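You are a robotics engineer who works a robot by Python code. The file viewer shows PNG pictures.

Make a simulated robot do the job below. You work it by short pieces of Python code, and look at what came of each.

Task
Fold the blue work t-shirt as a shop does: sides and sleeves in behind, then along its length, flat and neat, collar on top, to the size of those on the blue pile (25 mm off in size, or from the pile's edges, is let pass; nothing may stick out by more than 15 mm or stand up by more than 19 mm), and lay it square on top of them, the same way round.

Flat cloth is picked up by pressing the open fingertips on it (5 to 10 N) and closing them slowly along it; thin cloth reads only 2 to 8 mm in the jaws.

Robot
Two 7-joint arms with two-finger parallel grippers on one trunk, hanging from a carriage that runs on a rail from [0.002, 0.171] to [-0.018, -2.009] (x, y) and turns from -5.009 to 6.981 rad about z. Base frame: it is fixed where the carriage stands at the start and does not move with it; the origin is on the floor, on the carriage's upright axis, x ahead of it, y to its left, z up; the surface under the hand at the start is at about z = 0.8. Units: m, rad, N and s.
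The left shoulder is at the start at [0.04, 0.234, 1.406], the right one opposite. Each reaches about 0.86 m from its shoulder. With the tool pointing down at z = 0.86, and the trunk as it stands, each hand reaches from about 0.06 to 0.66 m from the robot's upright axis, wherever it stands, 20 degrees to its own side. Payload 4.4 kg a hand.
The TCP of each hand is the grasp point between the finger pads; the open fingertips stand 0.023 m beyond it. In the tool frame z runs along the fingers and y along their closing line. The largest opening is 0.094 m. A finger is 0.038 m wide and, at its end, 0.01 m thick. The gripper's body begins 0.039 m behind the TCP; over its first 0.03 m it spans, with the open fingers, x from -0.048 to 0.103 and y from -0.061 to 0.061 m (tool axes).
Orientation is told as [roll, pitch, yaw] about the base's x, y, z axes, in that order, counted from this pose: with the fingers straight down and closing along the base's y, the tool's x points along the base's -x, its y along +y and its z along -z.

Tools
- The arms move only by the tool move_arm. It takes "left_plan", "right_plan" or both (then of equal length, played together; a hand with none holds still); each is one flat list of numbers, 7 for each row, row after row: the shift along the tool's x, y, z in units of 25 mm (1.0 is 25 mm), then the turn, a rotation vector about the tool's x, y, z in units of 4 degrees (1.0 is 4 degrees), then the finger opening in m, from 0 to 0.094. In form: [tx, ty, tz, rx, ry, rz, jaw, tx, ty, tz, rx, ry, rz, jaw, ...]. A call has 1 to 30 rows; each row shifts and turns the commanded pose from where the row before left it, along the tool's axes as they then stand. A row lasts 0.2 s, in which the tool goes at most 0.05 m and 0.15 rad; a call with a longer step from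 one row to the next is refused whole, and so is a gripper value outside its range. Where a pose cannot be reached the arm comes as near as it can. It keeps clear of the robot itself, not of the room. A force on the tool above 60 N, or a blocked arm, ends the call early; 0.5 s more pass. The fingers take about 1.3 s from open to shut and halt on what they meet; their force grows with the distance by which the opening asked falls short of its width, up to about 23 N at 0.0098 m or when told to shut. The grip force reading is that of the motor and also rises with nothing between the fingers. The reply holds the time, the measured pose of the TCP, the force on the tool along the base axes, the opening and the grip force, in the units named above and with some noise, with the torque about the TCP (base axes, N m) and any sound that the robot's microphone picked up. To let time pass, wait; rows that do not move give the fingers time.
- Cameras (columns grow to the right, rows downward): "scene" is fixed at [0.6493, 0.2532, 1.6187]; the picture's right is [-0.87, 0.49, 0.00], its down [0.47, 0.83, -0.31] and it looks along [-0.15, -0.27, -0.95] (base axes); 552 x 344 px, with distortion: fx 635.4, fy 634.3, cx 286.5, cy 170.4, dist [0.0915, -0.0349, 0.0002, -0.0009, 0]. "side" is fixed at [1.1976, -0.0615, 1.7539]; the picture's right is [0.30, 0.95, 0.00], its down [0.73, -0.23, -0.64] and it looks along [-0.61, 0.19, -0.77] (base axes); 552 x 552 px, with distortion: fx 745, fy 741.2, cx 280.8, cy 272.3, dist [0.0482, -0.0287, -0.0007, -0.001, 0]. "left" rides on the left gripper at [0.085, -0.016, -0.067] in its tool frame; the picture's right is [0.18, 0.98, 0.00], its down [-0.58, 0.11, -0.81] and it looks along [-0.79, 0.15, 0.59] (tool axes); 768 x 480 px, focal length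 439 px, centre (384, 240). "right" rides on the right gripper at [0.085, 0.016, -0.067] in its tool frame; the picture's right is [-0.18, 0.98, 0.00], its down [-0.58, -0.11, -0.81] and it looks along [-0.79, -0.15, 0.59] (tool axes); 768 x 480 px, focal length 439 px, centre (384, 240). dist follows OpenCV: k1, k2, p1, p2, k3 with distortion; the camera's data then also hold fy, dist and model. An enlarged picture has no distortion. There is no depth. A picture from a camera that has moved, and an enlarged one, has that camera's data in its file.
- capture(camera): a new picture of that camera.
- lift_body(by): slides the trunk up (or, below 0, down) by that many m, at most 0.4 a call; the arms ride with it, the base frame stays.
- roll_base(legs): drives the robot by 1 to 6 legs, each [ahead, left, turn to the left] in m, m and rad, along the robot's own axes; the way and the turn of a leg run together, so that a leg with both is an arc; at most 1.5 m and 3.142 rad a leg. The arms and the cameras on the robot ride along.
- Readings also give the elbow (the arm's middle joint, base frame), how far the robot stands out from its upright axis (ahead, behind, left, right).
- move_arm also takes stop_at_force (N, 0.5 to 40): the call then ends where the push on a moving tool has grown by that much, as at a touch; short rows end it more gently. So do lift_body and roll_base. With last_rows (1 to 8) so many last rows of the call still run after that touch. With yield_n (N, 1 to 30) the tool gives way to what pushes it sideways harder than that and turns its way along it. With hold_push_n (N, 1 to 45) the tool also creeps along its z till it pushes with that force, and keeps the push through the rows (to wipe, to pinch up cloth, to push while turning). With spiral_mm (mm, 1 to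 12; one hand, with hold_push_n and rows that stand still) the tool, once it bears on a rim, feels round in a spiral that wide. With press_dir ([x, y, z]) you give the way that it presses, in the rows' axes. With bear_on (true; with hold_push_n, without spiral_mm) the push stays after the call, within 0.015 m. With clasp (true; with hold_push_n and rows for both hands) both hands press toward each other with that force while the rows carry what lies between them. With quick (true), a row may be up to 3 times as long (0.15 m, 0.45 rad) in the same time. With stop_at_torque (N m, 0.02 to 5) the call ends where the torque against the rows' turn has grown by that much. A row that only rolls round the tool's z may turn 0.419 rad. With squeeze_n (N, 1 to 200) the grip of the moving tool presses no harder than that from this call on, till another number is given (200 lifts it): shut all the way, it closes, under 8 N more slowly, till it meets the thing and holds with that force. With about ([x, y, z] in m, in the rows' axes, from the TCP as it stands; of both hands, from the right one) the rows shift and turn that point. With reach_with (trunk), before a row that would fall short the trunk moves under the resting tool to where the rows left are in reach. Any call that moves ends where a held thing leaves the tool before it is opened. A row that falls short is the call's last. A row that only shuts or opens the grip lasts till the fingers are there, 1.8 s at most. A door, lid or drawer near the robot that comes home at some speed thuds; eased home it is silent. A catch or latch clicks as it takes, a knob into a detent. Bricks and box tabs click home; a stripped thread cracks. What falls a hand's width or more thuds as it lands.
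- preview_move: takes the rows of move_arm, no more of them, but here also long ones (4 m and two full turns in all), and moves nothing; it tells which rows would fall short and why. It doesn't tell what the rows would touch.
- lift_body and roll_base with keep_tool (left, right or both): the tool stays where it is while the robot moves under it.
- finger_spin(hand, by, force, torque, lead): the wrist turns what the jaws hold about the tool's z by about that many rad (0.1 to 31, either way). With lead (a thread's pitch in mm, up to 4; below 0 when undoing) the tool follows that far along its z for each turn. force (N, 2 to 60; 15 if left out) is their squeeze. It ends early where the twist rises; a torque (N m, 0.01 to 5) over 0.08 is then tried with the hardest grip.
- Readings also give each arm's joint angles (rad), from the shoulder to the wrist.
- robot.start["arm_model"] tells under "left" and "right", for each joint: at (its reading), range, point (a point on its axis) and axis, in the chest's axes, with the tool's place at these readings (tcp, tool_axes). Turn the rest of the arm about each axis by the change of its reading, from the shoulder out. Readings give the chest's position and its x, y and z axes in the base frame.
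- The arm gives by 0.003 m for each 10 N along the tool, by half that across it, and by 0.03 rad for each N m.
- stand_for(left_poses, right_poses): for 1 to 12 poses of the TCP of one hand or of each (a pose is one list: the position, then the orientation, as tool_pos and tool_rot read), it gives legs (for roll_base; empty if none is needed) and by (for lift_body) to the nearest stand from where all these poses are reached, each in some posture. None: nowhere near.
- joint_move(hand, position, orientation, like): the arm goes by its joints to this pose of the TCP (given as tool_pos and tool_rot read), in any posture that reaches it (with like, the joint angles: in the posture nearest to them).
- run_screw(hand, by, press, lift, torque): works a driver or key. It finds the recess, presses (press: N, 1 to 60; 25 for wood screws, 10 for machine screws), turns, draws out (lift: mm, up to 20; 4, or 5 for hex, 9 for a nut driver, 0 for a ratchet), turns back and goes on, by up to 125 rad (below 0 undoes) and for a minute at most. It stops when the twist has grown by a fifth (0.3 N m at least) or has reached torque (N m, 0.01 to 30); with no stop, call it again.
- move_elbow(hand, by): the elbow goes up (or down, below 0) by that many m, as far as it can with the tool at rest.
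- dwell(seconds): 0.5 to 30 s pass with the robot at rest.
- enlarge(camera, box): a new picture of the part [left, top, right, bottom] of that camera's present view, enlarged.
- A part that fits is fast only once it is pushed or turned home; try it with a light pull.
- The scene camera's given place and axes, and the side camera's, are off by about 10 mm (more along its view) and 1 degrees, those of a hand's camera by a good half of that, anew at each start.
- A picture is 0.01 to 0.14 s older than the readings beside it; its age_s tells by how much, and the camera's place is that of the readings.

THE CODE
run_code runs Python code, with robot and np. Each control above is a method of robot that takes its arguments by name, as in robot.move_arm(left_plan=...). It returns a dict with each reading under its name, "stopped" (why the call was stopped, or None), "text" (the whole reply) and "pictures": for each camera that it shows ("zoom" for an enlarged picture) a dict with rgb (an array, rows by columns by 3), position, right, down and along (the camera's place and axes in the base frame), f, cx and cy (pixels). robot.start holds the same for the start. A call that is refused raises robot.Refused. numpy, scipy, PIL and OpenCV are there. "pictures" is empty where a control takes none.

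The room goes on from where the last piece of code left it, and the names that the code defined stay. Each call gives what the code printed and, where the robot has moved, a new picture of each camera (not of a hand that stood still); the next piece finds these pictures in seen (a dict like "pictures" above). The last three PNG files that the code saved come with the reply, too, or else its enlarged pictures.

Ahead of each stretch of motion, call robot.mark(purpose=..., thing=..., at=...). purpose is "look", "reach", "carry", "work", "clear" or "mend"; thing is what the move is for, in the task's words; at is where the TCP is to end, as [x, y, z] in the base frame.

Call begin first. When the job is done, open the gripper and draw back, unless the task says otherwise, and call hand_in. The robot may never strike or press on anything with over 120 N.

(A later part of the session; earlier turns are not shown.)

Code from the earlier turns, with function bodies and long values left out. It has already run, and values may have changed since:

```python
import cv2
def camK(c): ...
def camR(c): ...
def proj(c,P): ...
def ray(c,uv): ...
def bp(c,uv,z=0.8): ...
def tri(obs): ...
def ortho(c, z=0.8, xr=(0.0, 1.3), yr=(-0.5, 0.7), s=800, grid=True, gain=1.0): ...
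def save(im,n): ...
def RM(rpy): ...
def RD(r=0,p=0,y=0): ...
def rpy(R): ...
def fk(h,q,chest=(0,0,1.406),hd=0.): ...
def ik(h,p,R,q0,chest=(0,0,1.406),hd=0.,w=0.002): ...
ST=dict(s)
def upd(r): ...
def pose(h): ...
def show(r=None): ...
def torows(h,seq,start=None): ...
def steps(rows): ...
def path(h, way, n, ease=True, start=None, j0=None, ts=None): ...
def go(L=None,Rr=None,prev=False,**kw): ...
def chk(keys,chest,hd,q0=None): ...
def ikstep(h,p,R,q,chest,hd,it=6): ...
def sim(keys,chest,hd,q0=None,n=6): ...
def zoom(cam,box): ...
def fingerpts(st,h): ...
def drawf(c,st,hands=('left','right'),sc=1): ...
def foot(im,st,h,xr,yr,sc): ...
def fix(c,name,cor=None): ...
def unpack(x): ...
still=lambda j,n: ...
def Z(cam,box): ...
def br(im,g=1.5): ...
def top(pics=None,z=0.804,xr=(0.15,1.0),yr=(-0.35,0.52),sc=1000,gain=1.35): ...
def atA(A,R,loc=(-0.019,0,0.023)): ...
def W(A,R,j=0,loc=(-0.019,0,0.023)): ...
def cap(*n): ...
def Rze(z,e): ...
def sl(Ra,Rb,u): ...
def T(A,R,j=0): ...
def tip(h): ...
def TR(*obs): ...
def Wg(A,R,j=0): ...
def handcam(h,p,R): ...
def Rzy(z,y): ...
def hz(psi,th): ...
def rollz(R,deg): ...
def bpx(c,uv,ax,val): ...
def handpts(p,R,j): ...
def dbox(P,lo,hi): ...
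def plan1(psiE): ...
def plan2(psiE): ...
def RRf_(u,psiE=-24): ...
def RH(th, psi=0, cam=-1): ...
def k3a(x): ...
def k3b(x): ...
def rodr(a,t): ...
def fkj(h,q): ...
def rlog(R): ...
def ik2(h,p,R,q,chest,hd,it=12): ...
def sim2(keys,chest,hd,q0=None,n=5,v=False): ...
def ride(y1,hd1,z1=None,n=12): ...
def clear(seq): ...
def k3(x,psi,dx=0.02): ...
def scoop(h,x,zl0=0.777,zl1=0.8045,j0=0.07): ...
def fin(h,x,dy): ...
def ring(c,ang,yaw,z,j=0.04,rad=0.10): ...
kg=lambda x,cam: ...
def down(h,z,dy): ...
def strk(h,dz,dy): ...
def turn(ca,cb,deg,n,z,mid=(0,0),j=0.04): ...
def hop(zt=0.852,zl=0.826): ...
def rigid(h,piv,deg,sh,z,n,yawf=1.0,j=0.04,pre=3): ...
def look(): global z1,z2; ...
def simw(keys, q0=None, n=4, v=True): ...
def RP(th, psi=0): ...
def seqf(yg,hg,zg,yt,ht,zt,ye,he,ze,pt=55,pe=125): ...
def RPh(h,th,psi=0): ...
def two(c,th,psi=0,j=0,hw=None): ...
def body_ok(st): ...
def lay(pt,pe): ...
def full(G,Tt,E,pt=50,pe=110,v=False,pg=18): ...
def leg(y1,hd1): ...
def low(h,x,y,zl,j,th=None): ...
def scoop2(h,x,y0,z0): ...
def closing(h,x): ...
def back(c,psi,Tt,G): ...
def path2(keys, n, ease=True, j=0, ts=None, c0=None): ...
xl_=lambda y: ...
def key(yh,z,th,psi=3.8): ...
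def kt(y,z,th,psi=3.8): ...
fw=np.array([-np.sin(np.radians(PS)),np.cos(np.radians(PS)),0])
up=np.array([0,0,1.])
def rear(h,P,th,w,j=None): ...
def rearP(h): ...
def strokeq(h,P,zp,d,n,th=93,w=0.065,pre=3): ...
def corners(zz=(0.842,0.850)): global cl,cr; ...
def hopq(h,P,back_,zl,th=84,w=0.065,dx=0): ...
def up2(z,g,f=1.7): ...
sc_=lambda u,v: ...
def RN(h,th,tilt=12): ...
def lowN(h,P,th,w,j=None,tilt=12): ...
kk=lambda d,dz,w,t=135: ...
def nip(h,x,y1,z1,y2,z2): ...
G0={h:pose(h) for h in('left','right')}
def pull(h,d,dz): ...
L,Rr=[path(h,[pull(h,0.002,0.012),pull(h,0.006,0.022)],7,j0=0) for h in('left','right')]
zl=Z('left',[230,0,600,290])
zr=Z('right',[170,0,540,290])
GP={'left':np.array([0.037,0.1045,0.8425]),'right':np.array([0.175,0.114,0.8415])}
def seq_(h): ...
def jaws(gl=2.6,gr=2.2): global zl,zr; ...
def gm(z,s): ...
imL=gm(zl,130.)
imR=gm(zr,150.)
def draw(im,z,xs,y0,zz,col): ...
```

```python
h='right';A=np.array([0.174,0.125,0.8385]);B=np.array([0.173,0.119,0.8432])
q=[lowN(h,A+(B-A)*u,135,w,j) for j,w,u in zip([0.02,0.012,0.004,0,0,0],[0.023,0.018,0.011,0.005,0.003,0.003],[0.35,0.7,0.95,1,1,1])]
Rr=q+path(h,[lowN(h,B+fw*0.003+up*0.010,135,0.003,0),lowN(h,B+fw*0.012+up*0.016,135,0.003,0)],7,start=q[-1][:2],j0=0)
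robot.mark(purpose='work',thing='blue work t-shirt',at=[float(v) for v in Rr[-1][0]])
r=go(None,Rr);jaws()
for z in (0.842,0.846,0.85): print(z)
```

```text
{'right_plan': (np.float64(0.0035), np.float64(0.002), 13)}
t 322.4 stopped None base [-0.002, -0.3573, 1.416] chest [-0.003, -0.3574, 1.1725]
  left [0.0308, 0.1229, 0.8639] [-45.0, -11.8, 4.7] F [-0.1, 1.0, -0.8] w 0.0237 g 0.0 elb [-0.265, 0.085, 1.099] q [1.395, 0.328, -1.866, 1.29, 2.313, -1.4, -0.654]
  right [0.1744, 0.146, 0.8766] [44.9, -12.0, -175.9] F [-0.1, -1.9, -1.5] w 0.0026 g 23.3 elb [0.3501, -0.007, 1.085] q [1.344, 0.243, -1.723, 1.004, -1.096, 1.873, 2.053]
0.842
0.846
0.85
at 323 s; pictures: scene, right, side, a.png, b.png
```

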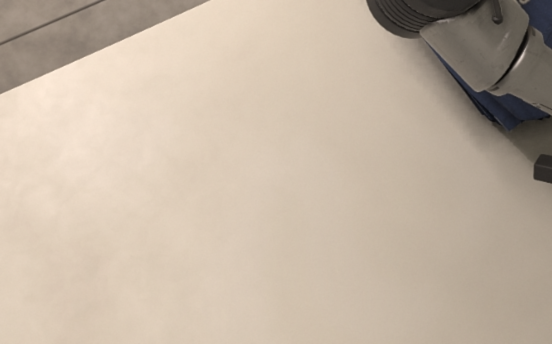

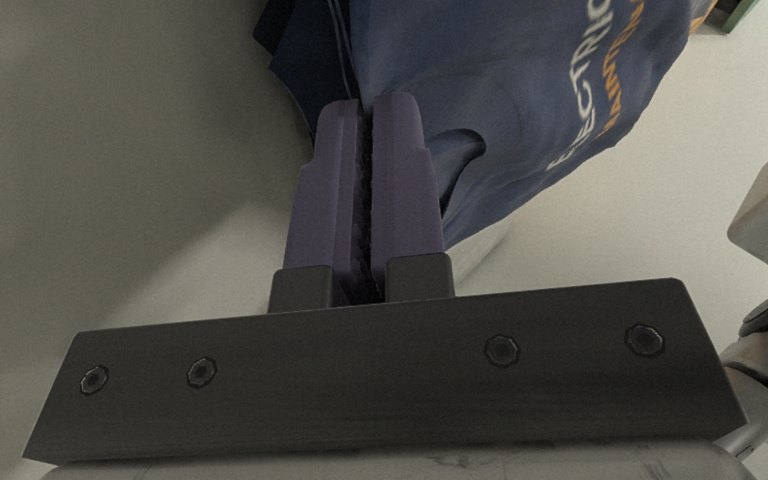

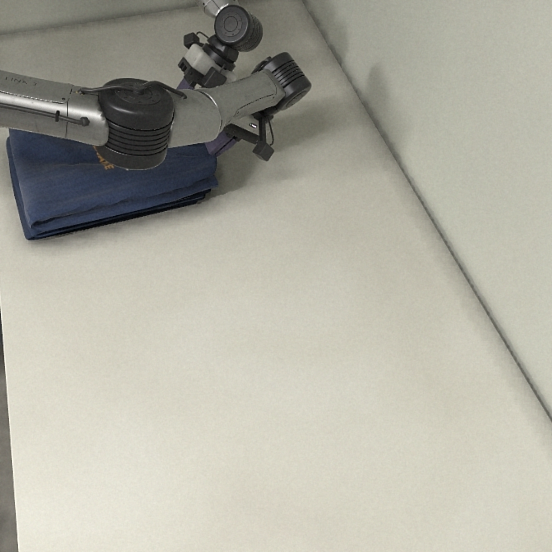

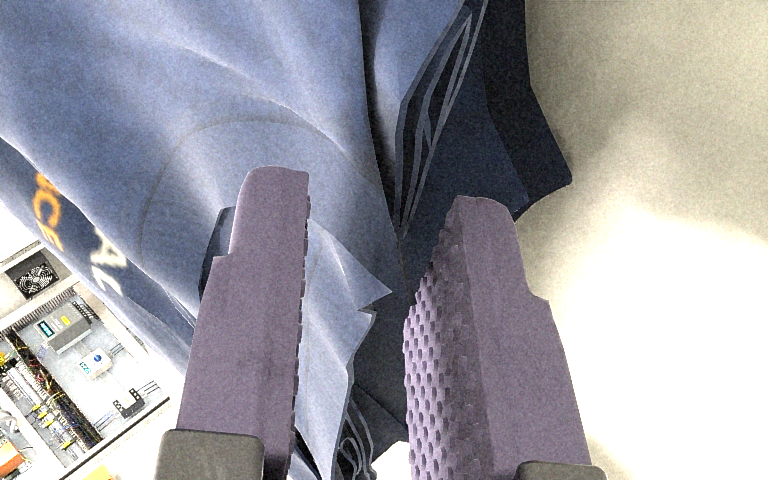

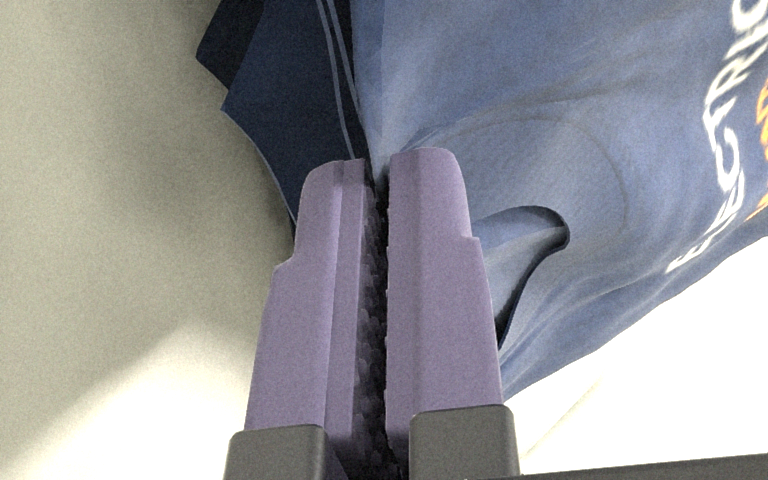

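```python
h='left';Al=np.array([0.036,0.1155,0.8395]);Bl=np.array([0.041,0.110,0.844])
q=[lowN(h,Al+(Bl-Al)*u,135,w,j) for j,w,u in zip([0.02,0.012,0.004,0,0,0],[0.023,0.018,0.011,0.005,0.003,0.003],[0.35,0.7,0.95,1,1,1])]
L=q+path(h,[lowN(h,Bl+fw*0.002+up*0.009,135,0.003,0),lowN(h,Bl+fw*0.009+up*0.015,135,0.003,0)],7,start=q[-1][:2],j0=0)
robot.mark(purpose='work',thing='blue work t-shirt',at=[float(v) for v in L[-1][0]])
r=go(L,None);jaws()
z5=Z('side',[0,130,240,250]);save(cv2.resize(br(z5['rgb'],1.6)[120:430],None,fx=2.4,fy=2.4,interpolation=cv2.INTER_CUBIC),'c.png')
```

```text
{'left_plan': (np.float64(0.003), np.float64(0.005), 13)}
t 327.0 stopped None base [-0.002, -0.3573, 1.416] chest [-0.0029, -0.3575, 1.1725]
  left [0.0359, 0.1342, 0.8755] [-45.4, -12.2, 4.5] F [-0.5, 0.5, -0.7] w 0.0044 g 3.1 elb [-0.257, 0.086, 1.102] q [1.4, 0.309, -1.84, 1.241, 2.321, -1.445, -0.668]
  right [0.1749, 0.1463, 0.8762] [44.9, -12.0, -175.9] F [-0.2, -2.0, -1.9] w 0.0023 g 23.0 elb [0.349, -0.007, 1.084] q [1.344, 0.243, -1.723, 1.002, -1.098, 1.874, 2.049]
at 329 s; pictures: scene, left, side, a.png, b.png, c.png
```

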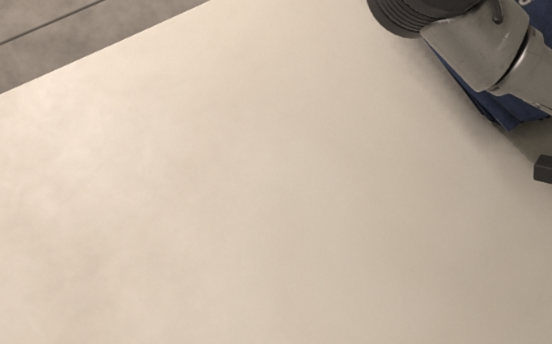

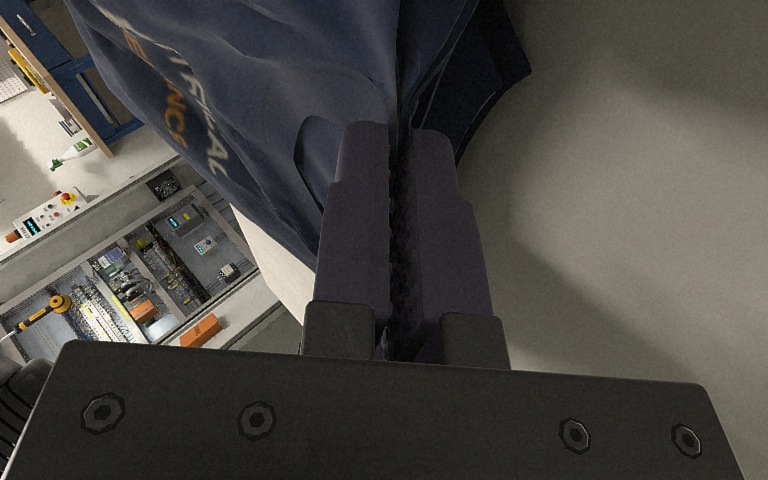

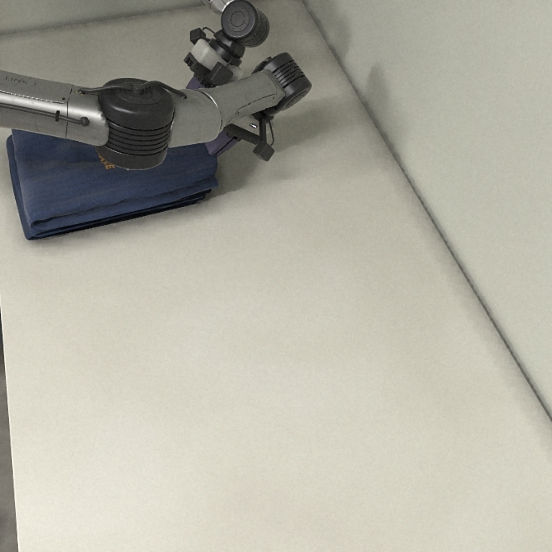

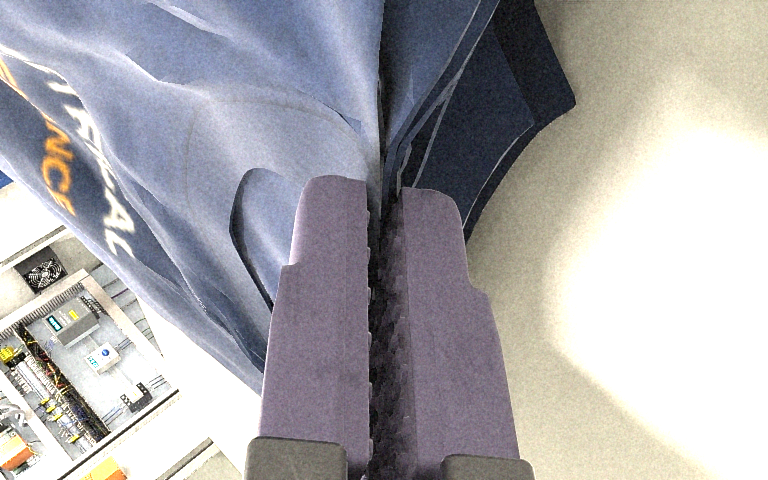

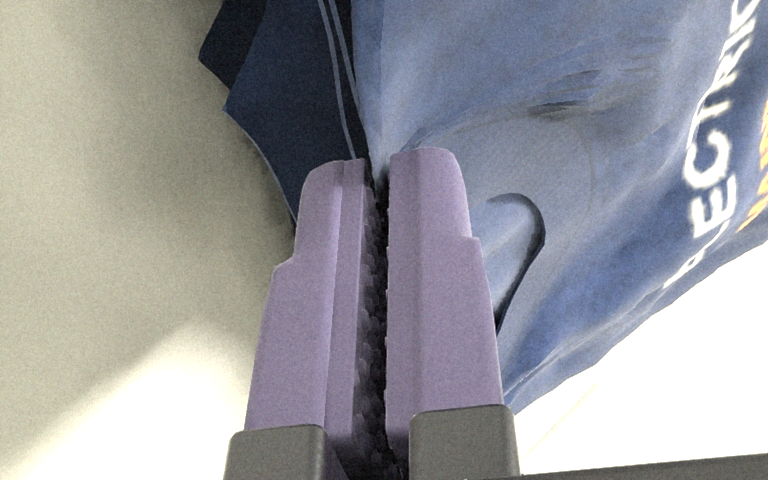

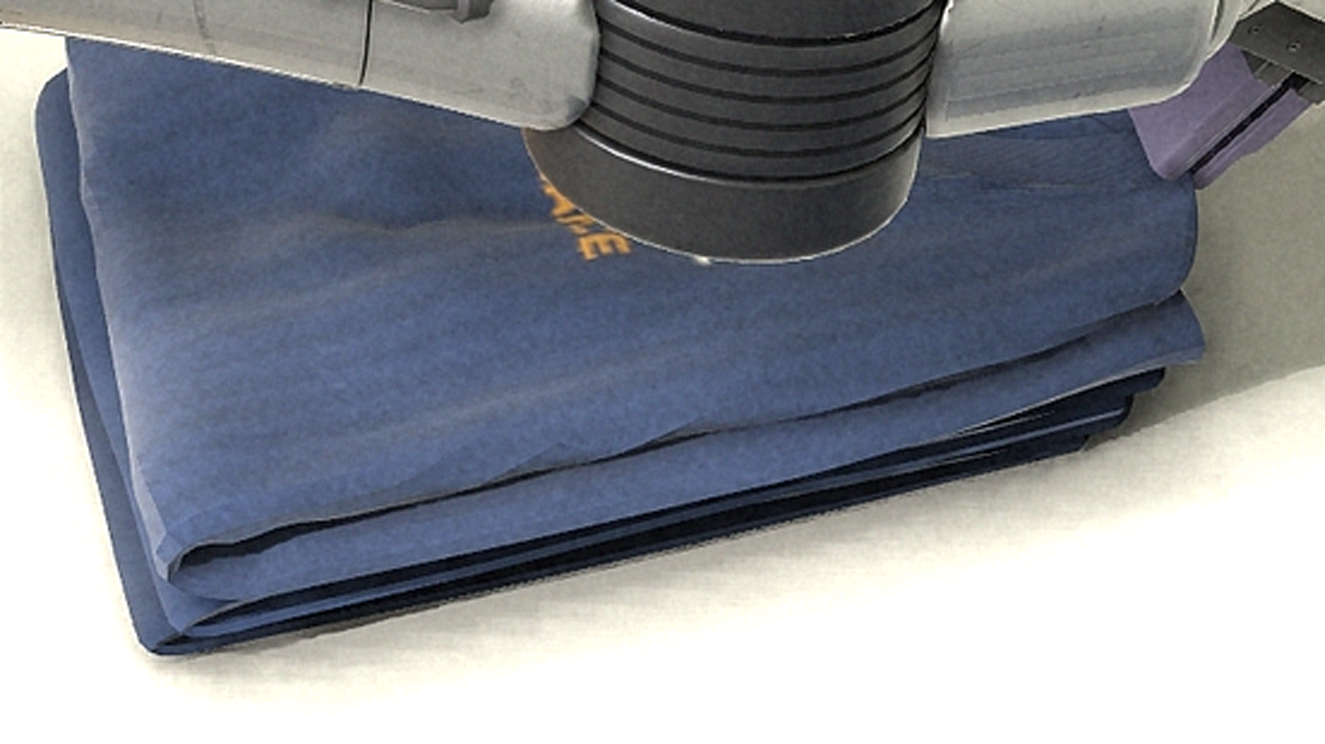

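```python
print(r['text'][:900])
zs=[Z('left',[340,0,520,200]) for i in range(3)];im=np.mean([z['rgb'].astype(float) for z in zs],0);im=np.clip(255*(im/110)**0.7,0,255).astype(np.uint8)
draw(im,zs[0],(-0.01,0.037,0.056),0.1055,0.840,(255,0,0));save(im,'a.png')
```

```text
time_s: 327.0
left_tool_pos: [0.0359, 0.1342, 0.8755]
left_tool_rot: [-0.792, -0.213, 0.079]
left_force: [-0.5, 0.5, -0.7]
left_ft_torque: [-0.01, -0.04, -0.01]
left_gripper_width: 0.0044
left_finger_force: 3.1
left_joint angles: [1.4, 0.309, -1.84, 1.241, 2.321, -1.445, -0.668]
left_elbow: [-0.257, 0.086, 1.102]
right_tool_pos: [0.1749, 0.1463, 0.8762]
right_tool_rot: [0.784, -0.209, -3.07]
right_force: [-0.2, -2.0, -1.9]
right_ft_torque: [0.04, 0.0, 0.18]
right_gripper_width: 0.0023
right_finger_force: 23.0
right_joint angles: [1.344, 0.243, -1.723, 1.002, -1.098, 1.874, 2.049]
right_elbow: [0.349, -0.007, 1.084]
left joints allow a turn about the tool's z of: [2.443, -3.84]
trunk travel left (down, up): [-0.31, 0.46]
robot x, y, heading: [-0.002, -0.3573, 1.416]
stands out: [0.71, 0.09, 0.4, 0.37]
chest position: [-0.0029, -0.3575, 1.1725]
chest axes: [[0.1541, 0.9881, -0.0001], [-0.9
at 333 s; pictures: a.png
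```

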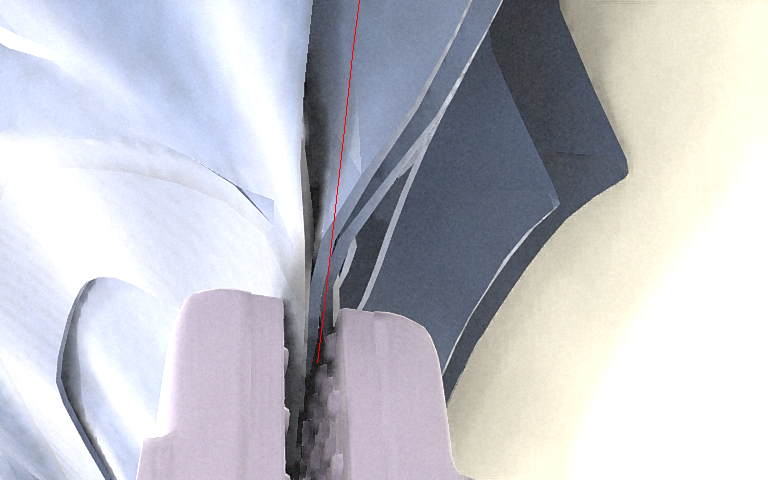

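```python
print(ST['time_s'],tip('left').round(4),tip('right').round(4))
zs_=Z('side',[160,140,240,220]);zc=Z('scene',[452,75,552,138])
save(np.hstack([br(zs_['rgb'],2.0),cv2.copyMakeBorder(br(zc['rgb'],2.4),0,552-zc['rgb'].shape[0],0,0,0)]),'a.png')
pp=cap('left','right');cl=fix(pp['left'],'left');cr=fix(pp['right'],'right')
save(np.vstack([gm(pp['left'],130.),gm(pp['right'],150.)]),'b.png')
```

```text
327.0 [0.0406 0.1182 0.8597] [0.1727 0.1299 0.8603]
at 339 s; pictures: a.png, b.png
```

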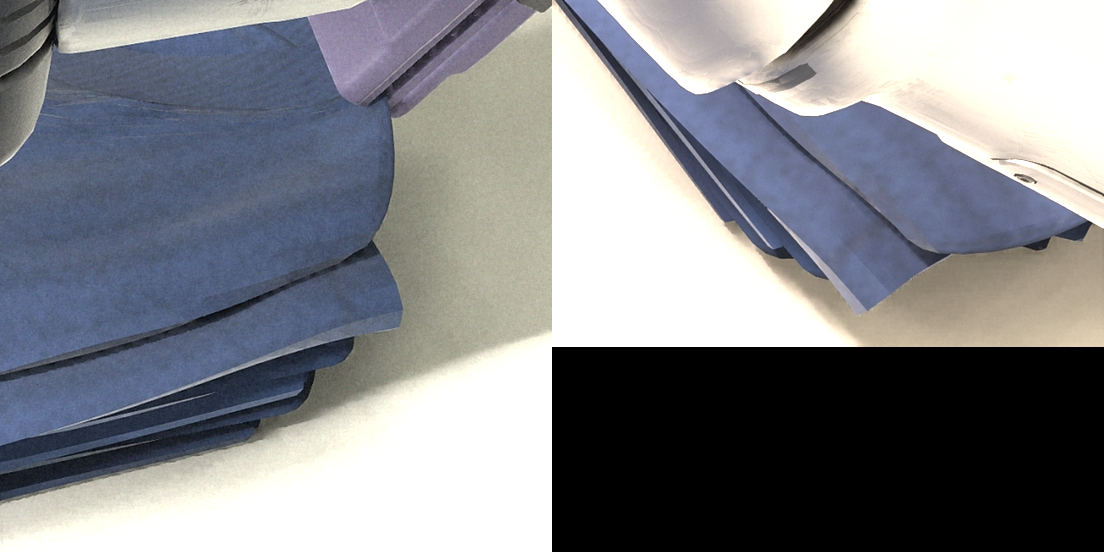

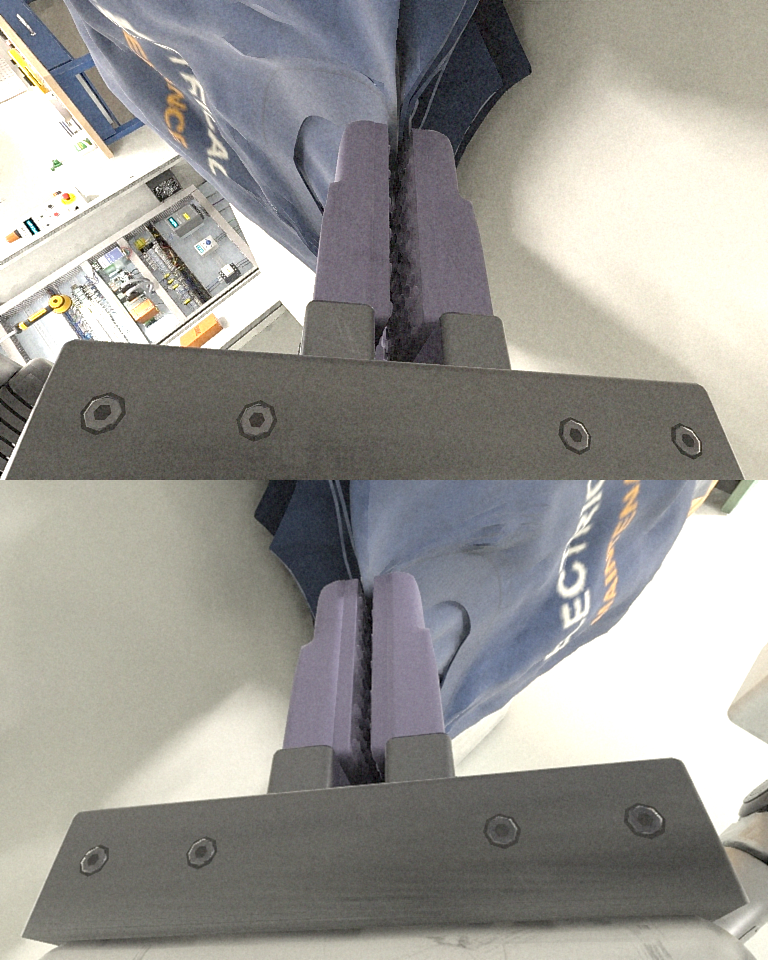

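```python
print('hem corner',TR((zs_,(401,325)),(zc,(865-552,314))))
print('shoulder corner',TR((zs_,(368,246)),(zc,(925-552,251))))
print('pile top shirt shoulder',TR((zs_,(345,362)),(zc,(812-552,275))))
print('chest edge',TR((zs_,(200,318)),(zc,(800-552,145))))
z5=Z('side',[0,170,70,250])
for uv in ((225,395),(243,455),(205,478)): print(uv,bpx(z5,uv,0,0.268).round(4))
save(br(z5['rgb'],1.8),'a.png')
```

```text
hem corner ([0.2472, 0.1236, 0.8318], [[-1.3, -0.2], [0.0, 1.3]])
shoulder corner ([0.2334, 0.1197, 0.848], [[0.1, 0.5], [0.3, -0.4]])
pile top shirt shoulder ([0.2491, 0.1078, 0.8248], [[-1.4, -0.3], [-0.0, 1.4]])
chest edge ([0.2333, 0.0767, 0.8322], [[9.7, 6.3], [2.0, -12.0]])
(225, 395) [[ 0.268  -0.1995  0.8479]]
(243, 455) [[ 0.268  -0.2004  0.8268]]
(205, 478) [[ 0.268  -0.2107  0.8218]]
at 342 s; pictures: a.png
```

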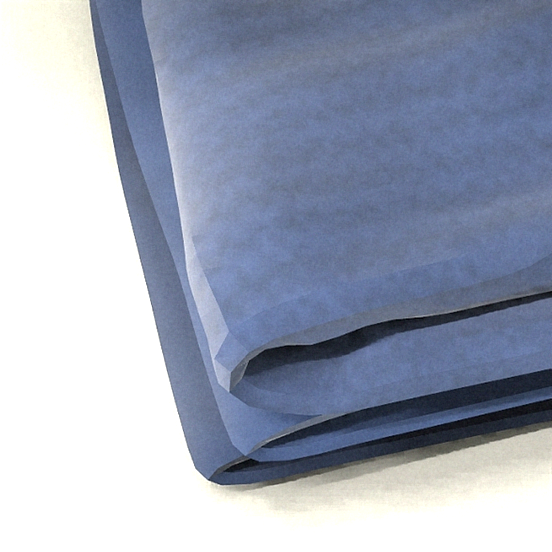

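```python
rt=np.array([fw[1],-fw[0],0])
def fin(h,Bq,d0,dz0,sg):
    S=Bq+fw*d0+up*dz0;Ef=Bq+fw*(d0+0.003)+rt*sg*0.0065+up*(-0.001)
    q=path(h,[lowN(h,S+rt*sg*0.005+fw*0.001-up*0.003,135,0.003,0),lowN(h,Ef,135,0.003,0)],7,j0=0)
    for j,w,d,dz in ((0.012,0.005,0,0),(0.02,0.014,0.001,-0.001),(0.026,0.023,0.004,-0.003),(0.028,0.027,0.010,-0.004),(0.028,0.028,0.018,-0.003)):
        q.append(lowN(h,Ef+fw*d+up*dz,135,w,j))
    q+=path(h,[lowN(h,Ef+fw*0.032+up*0.006,130,0.035),lowN(h,Ef+fw*0.036+up*0.03+rt*sg*0.02,112,0.05,tilt=7),lowN(h,Ef+fw*0.02+up*0.05+rt*sg*0.055,92,0.07,tilt=0)],12,start=q[-1][:2],j0=0.028)
    return q
L=fin('left',Bl,0.009,0.015,-1);Rr=fin('right',B,0.012,0.016,1)
print(L[-1][0].round(3),Rr[-1][0].round(3))
p=go(L,Rr,prev=True)
if 'every row' in p['text']:
    robot.mark(purpose='work',thing='blue work t-shirt',at=[float(v) for v in Rr[6][0]])
    r=go(L[:7],Rr[:7])
    robot.mark(purpose='clear',thing='blue work t-shirt',at=[float(v) for v in Rr[-1][0]])
    r=go(L[7:],Rr[7:])
    corners((0.836,0.846))
    z5=Z('side',[0,60,250,260]);save(cv2.resize(br(z5['rgb'],1.6),None,fx=2,fy=2,interpolation=cv2.INTER_CUBIC),'c.png')
```

```text
[-0.02   0.103  0.917] [0.234 0.125 0.916]
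{'left_plan': (np.float64(0.0097), np.float64(0.081), 24), 'right_plan': (np.float64(0.0097), np.float64(0.081), 24)}
every row is in reach
{'left_plan': (np.float64(0.0033), np.float64(0.003), 7), 'right_plan': (np.float64(0.0034), np.float64(0.004), 7)}
t 347.9 stopped None base [-0.002, -0.3573, 1.416] chest [-0.003, -0.3574, 1.1724]
  left [0.0281, 0.1362, 0.8599] [-44.7, -12.1, 4.4] F [0.2, 0.6, 1.0] w 0.0047 g 3.2 elb [-0.259, 0.085, 1.098] q [1.389, 0.314, -1.869, 1.227, 2.318, -1.426, -0.7]
  right [0.1809, 0.1502, 0.8592] [44.9, -12.0, -175.4] F [-0.4, -0.7, 0.3] w 0.0026 g 23.3 elb [0.341, -0.004, 1.084] q [1.351, 0.216, -1.805, 0.937, -1.065, 1.843, 1.976]
{'left_plan': (np.float64(0.0097), np.float64(0.081), 17), 'right_plan': (np.float64(0.0097), np.float64(0.081), 17)}
t 352.2 stopped None base [-0.002, -0.3573, 1.416] chest [-0.003, -0.3574, 1.1722]
  left [-0.0199, 0.1031, 0.9175] [-1.9, -0.1, 4.6] F [-0.2, 1.5, 0.6] w 0.0707 g 0.0 elb [-0.305, 0.08, 1.238] q [1.805, 0.429, -2.142, 1.93, 1.656, -1.056, 0.072]
  right [0.2329, 0.1248, 0.9164] [2.3, 0.1, -175.2] F [-0.1, -0.2, -2.8] w 0.0707 g 0.1 elb [0.477, -0.067, 1.168] q [1.583, 0.625, -1.855, 1.766, -1.585, 1.323, 2.47]
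at 352 s; pictures: scene, right, left, side, a.png, c.png
```

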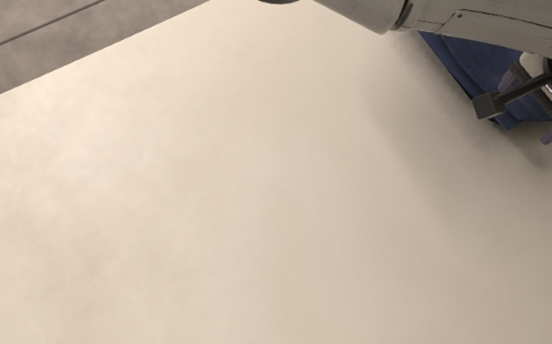

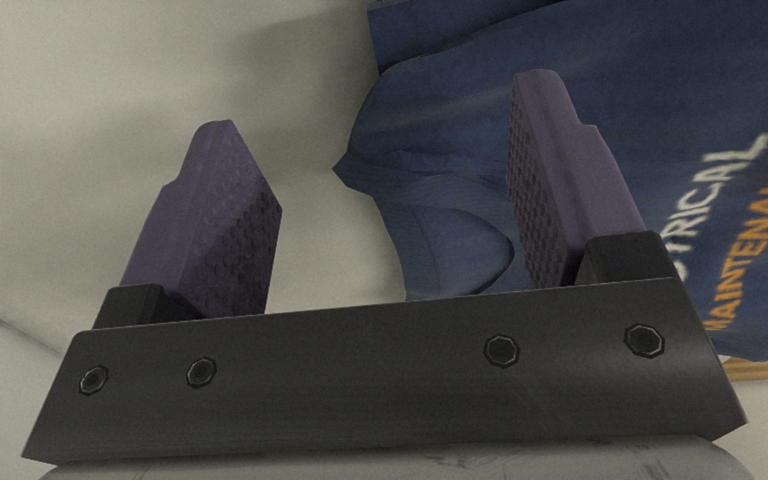

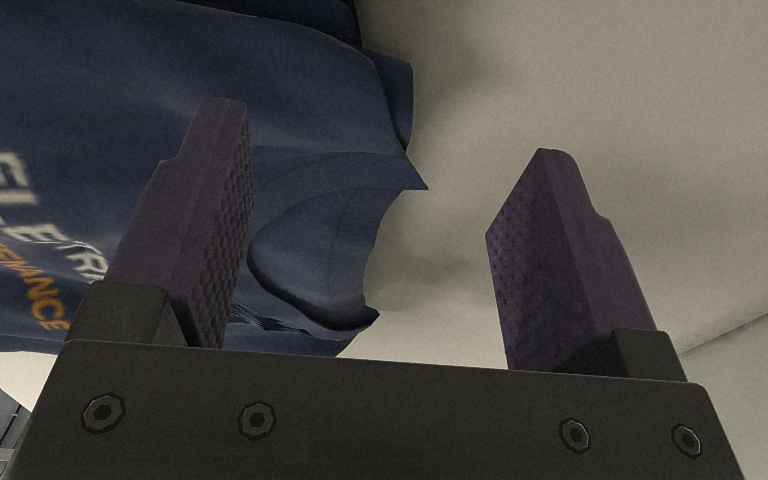

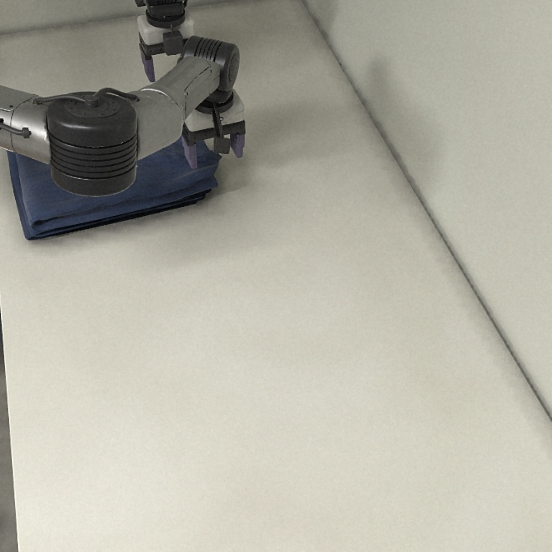

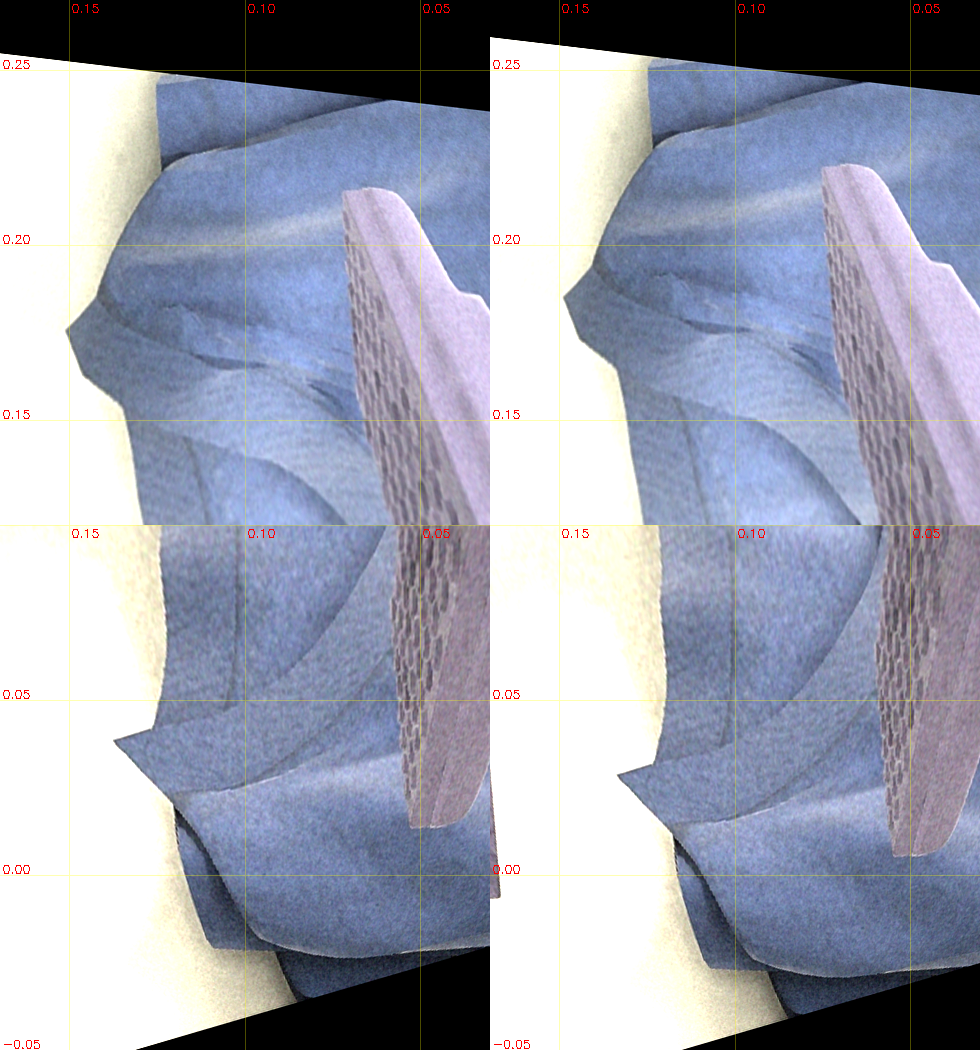

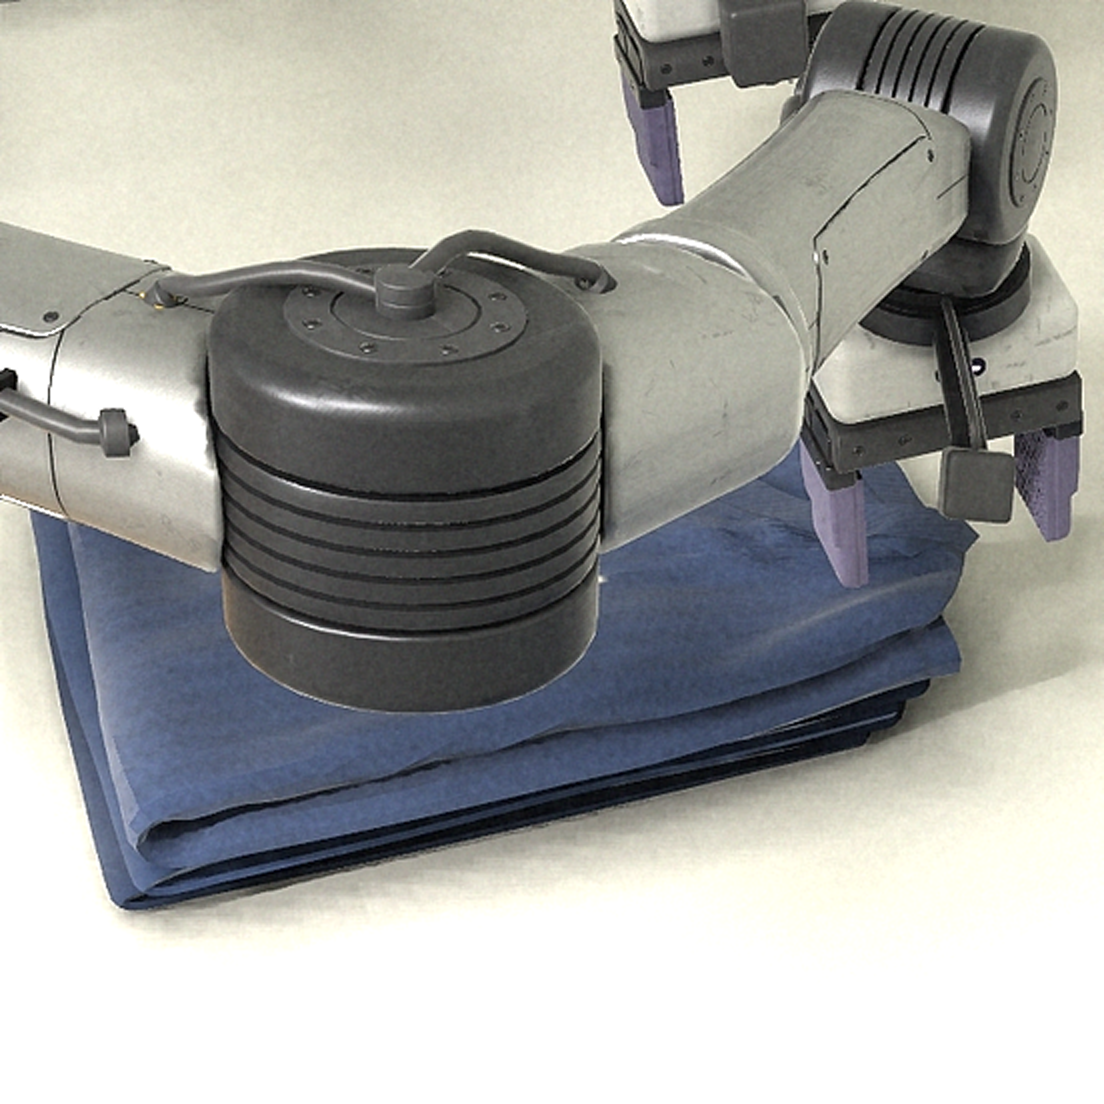

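```python
h='right';w_=0.05
c0=np.array([0.233,0.078,0]);c1=np.array([0.2445,0.078,0])
def V(c,z,psi,w=w_,th=88): return T(np.array([c[0],c[1],z]),RPh(h,th+4,psi),w)
q=path(h,[V(c0+[0,0.008,0],0.872,9),V(c0,0.852,9),V(c0,0.839,9)],8,j0=0.07)
q+=[q[-1]]+path(h,[V(c1,0.8385,2)],6,start=q[-1][:2],j0=w_)
q+=[q[-1]]+path(h,[V(c1+[0.002,0,0],0.86,2),V(c1+[0.004,0.008,0],0.885,2,0.07)],6,start=q[-1][:2],j0=w_)
p=go(None,q,prev=True)
if 'every row' in p['text']:
    robot.mark(purpose='work',thing='blue work t-shirt',at=[float(v) for v in q[14][0]])
    r=go(None,q)
    corners((0.836,0.846))
    zs_=Z('side',[160,140,240,220]);zc=Z('scene',[452,75,552,138])
    save(np.hstack([br(zs_['rgb'],2.0),cv2.copyMakeBorder(br(zc['rgb'],2.4),0,552-zc['rgb'].shape[0],0,0,0)]),'b.png')
```

```text
{'right_plan': (np.float64(0.0117), np.float64(0.025), 22)}
every row is in reach
{'right_plan': (np.float64(0.0117), np.float64(0.025), 22)}
t 357.1 stopped None base [-0.002, -0.3573, 1.416] chest [-0.003, -0.3574, 1.1725]
  left [-0.0196, 0.1032, 0.9174] [-1.9, -0.1, 4.5] F [-0.5, -0.6, 0.8] w 0.0707 g 0.1 elb [-0.305, 0.08, 1.237] q [1.805, 0.428, -2.142, 1.929, 1.656, -1.056, 0.072]
  right [0.2495, 0.0866, 0.9084] [1.8, -0.2, -178.2] F [2.6, -2.1, -1.1] w 0.0697 g 0.1 elb [0.503, -0.091, 1.167] q [1.587, 0.721, -1.888, 1.908, -1.634, 1.29, 2.576]
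at 357 s; pictures: scene, right, side, a.png, b.png
```

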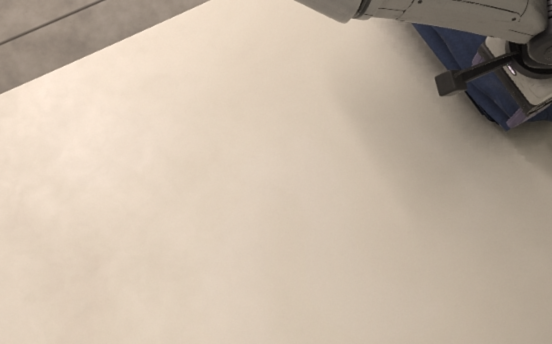

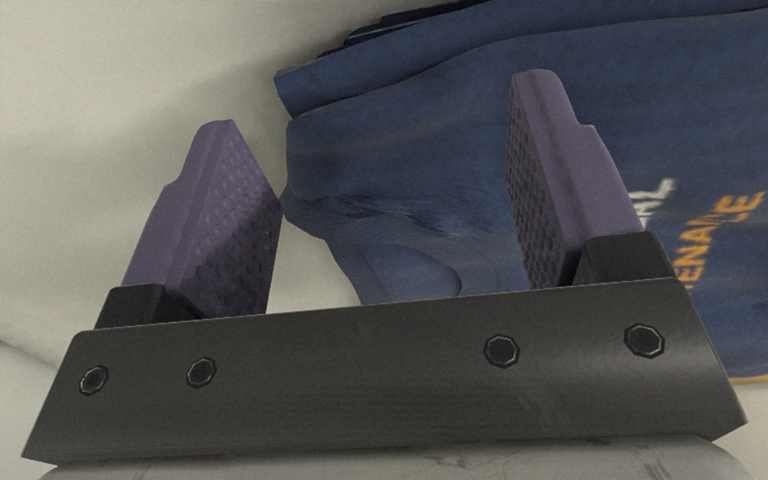

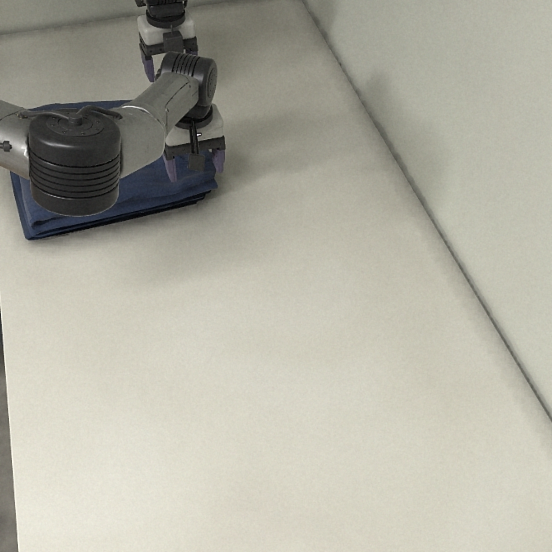

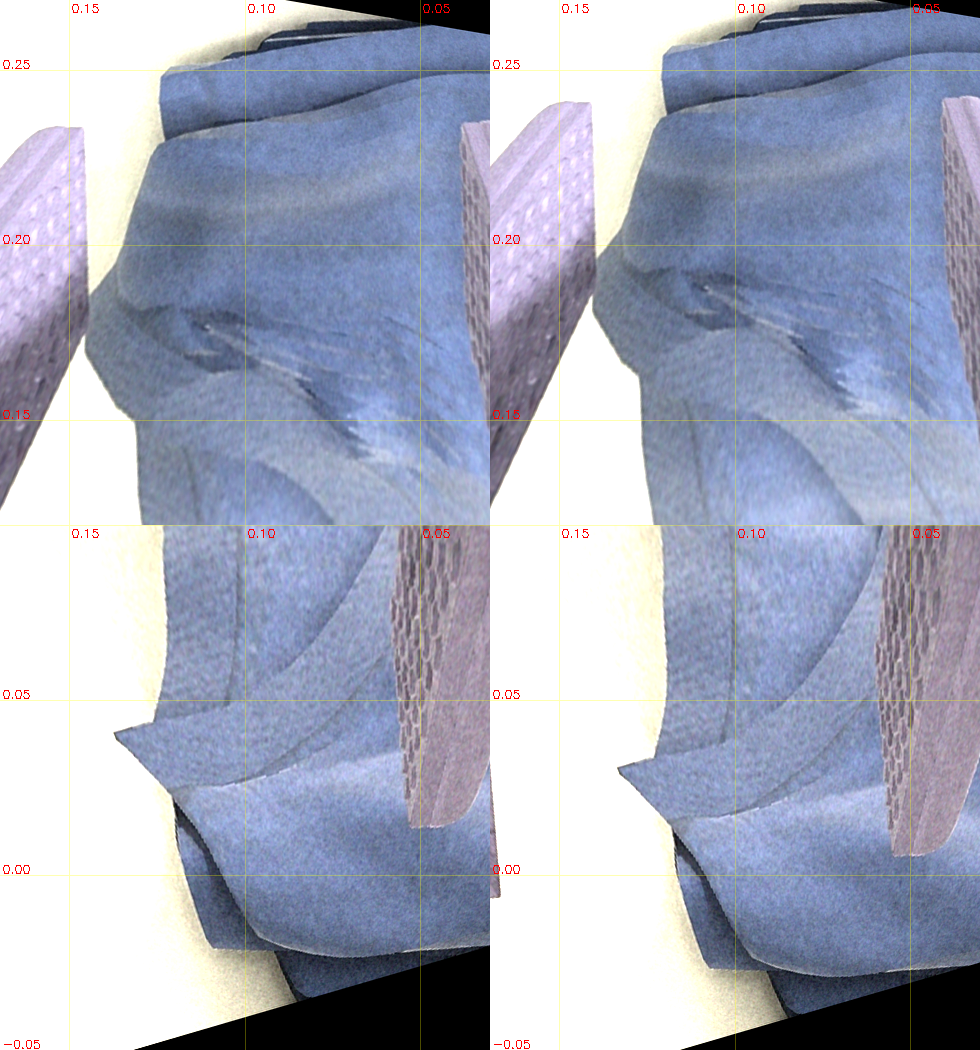

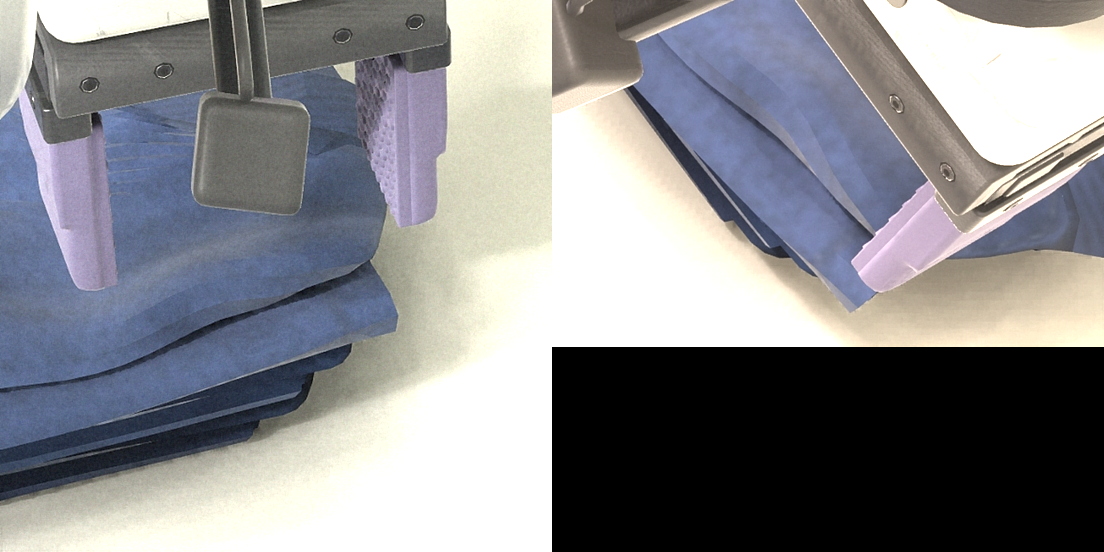

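```python
z5=Z('side',[0,90,160,250]);save(cv2.resize(br(z5['rgb'],1.7),None,fx=1.7,fy=1.7,interpolation=cv2.INTER_CUBIC),'a.png')
pp=cap('left','right');save(np.vstack([gm(pp['left'],130.),gm(pp['right'],150.)]),'b.png')
```

```text
at 357 s; pictures: a.png, b.png
```

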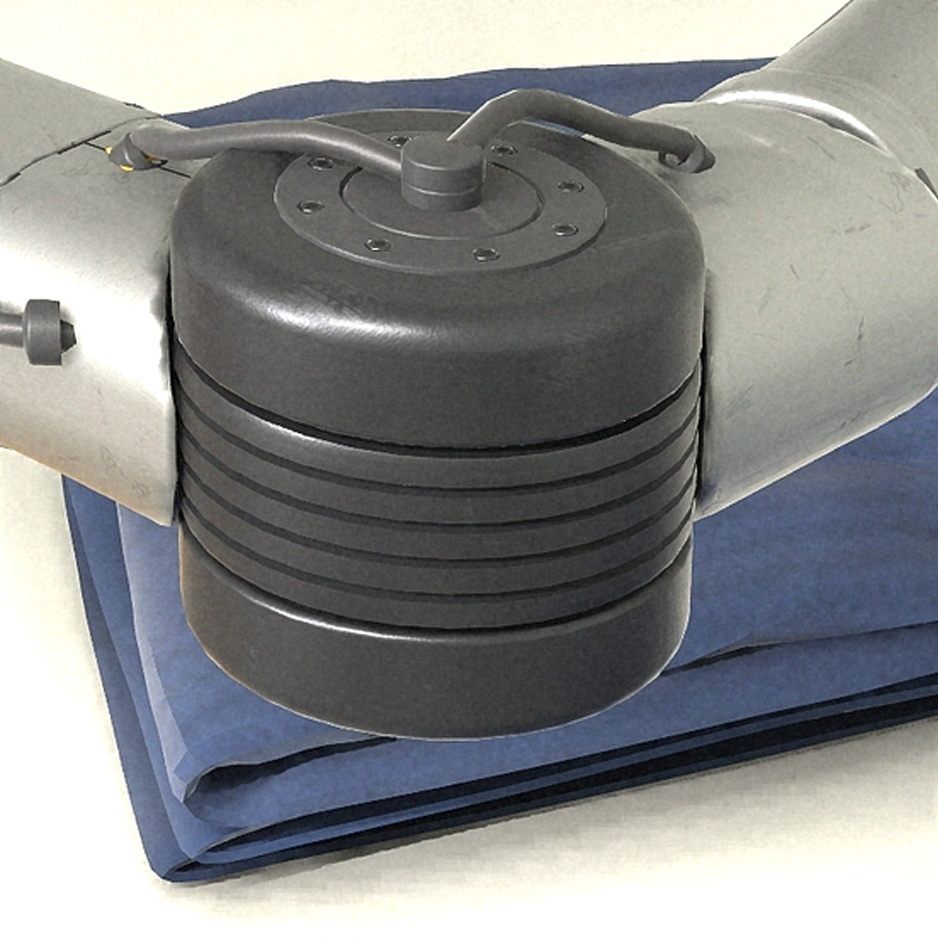

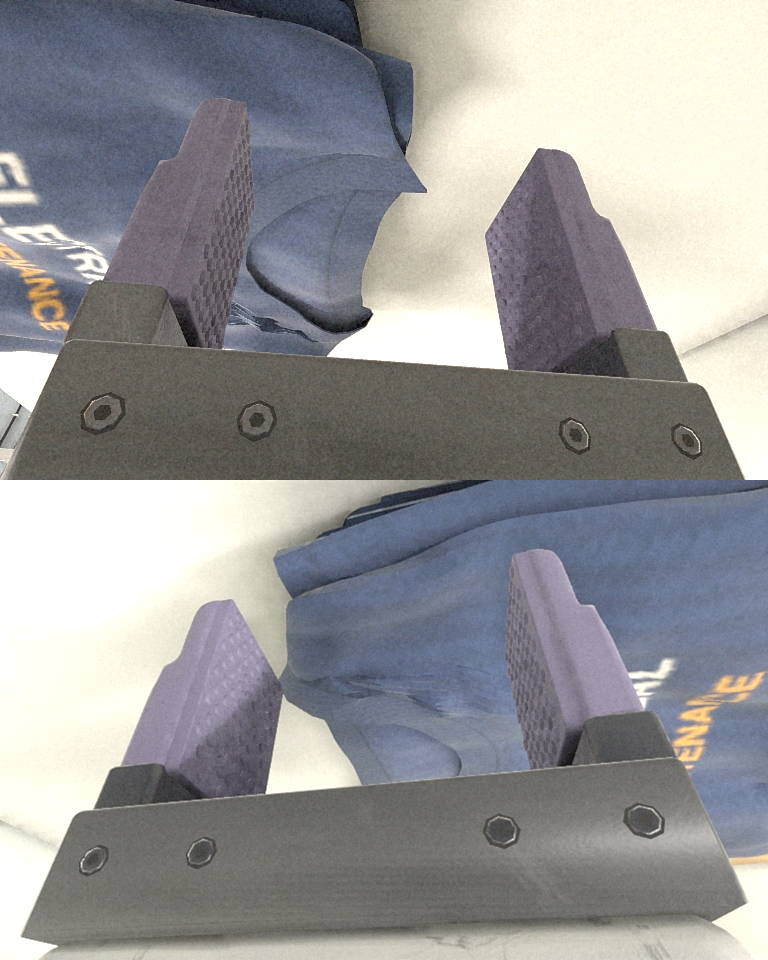

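```python
def lowS(P,th,w,j=None,psi=-10,tilt=4):
    f=np.array([-np.sin(np.radians(psi)),np.cos(np.radians(psi)),0])
    R_=rodr(f,np.radians(tilt))@RPh('right',th,psi);y=R_[:,1];y=y if y@f<0 else -y
    return T(np.array(P)+y*w/2,R_,w if j is None else j)
q=path('right',[lowS((0.235,0.165,0.875),108,0.055,psi=-4),lowS((0.222,0.175,0.85),126,0.045,psi=-8),lowS((0.214,0.156,0.839),135,0.038)],14,j0=0.07)
print(clear(q));p=go(None,q,prev=True)
if 'every row' in p['text']:
    robot.mark(purpose='reach',thing='blue work t-shirt',at=[0.213,0.14,0.86])
    r=go(None,q)
    zr=Z('right',[230,0,560,320]);save(gm(zr,150.),'a.png')
    zs_=Z('side',[160,140,240,220]);zc=Z('scene',[452,75,552,138])
    save(np.hstack([br(zs_['rgb'],2.0),cv2.copyMakeBorder(br(zc['rgb'],2.4),0,552-zc['rgb'].shape[0],0,0,0)]),'b.png')
```

```text
table: finger 0.030 body 0.056 | pile 0.013 | wall 0.138 | board 0.342 rows [13 13 13 11  0]
{'right_plan': (np.float64(0.0119), np.float64(0.07), 14)}
every row is in reach
{'right_plan': (np.float64(0.0119), np.float64(0.07), 14)}
t 360.6 stopped None base [-0.002, -0.3573, 1.416] chest [-0.003, -0.3574, 1.1725]
  left [-0.0197, 0.1033, 0.9175] [-1.9, -0.1, 4.5] F [0.6, 0.9, 0.1] w 0.0707 g 0.0 elb [-0.305, 0.08, 1.238] q [1.805, 0.429, -2.142, 1.929, 1.656, -1.056, 0.072]
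  right [0.2161, 0.1583, 0.8684] [45.1, -4.0, 170.1] F [0.9, -0.9, 0.1] w 0.0369 g 0.0 elb [0.368, -0.012, 1.093] q [1.374, 0.291, -1.808, 0.944, -1.026, 1.817, 2.203]
at 361 s; pictures: scene, right, side, a.png, b.png
```

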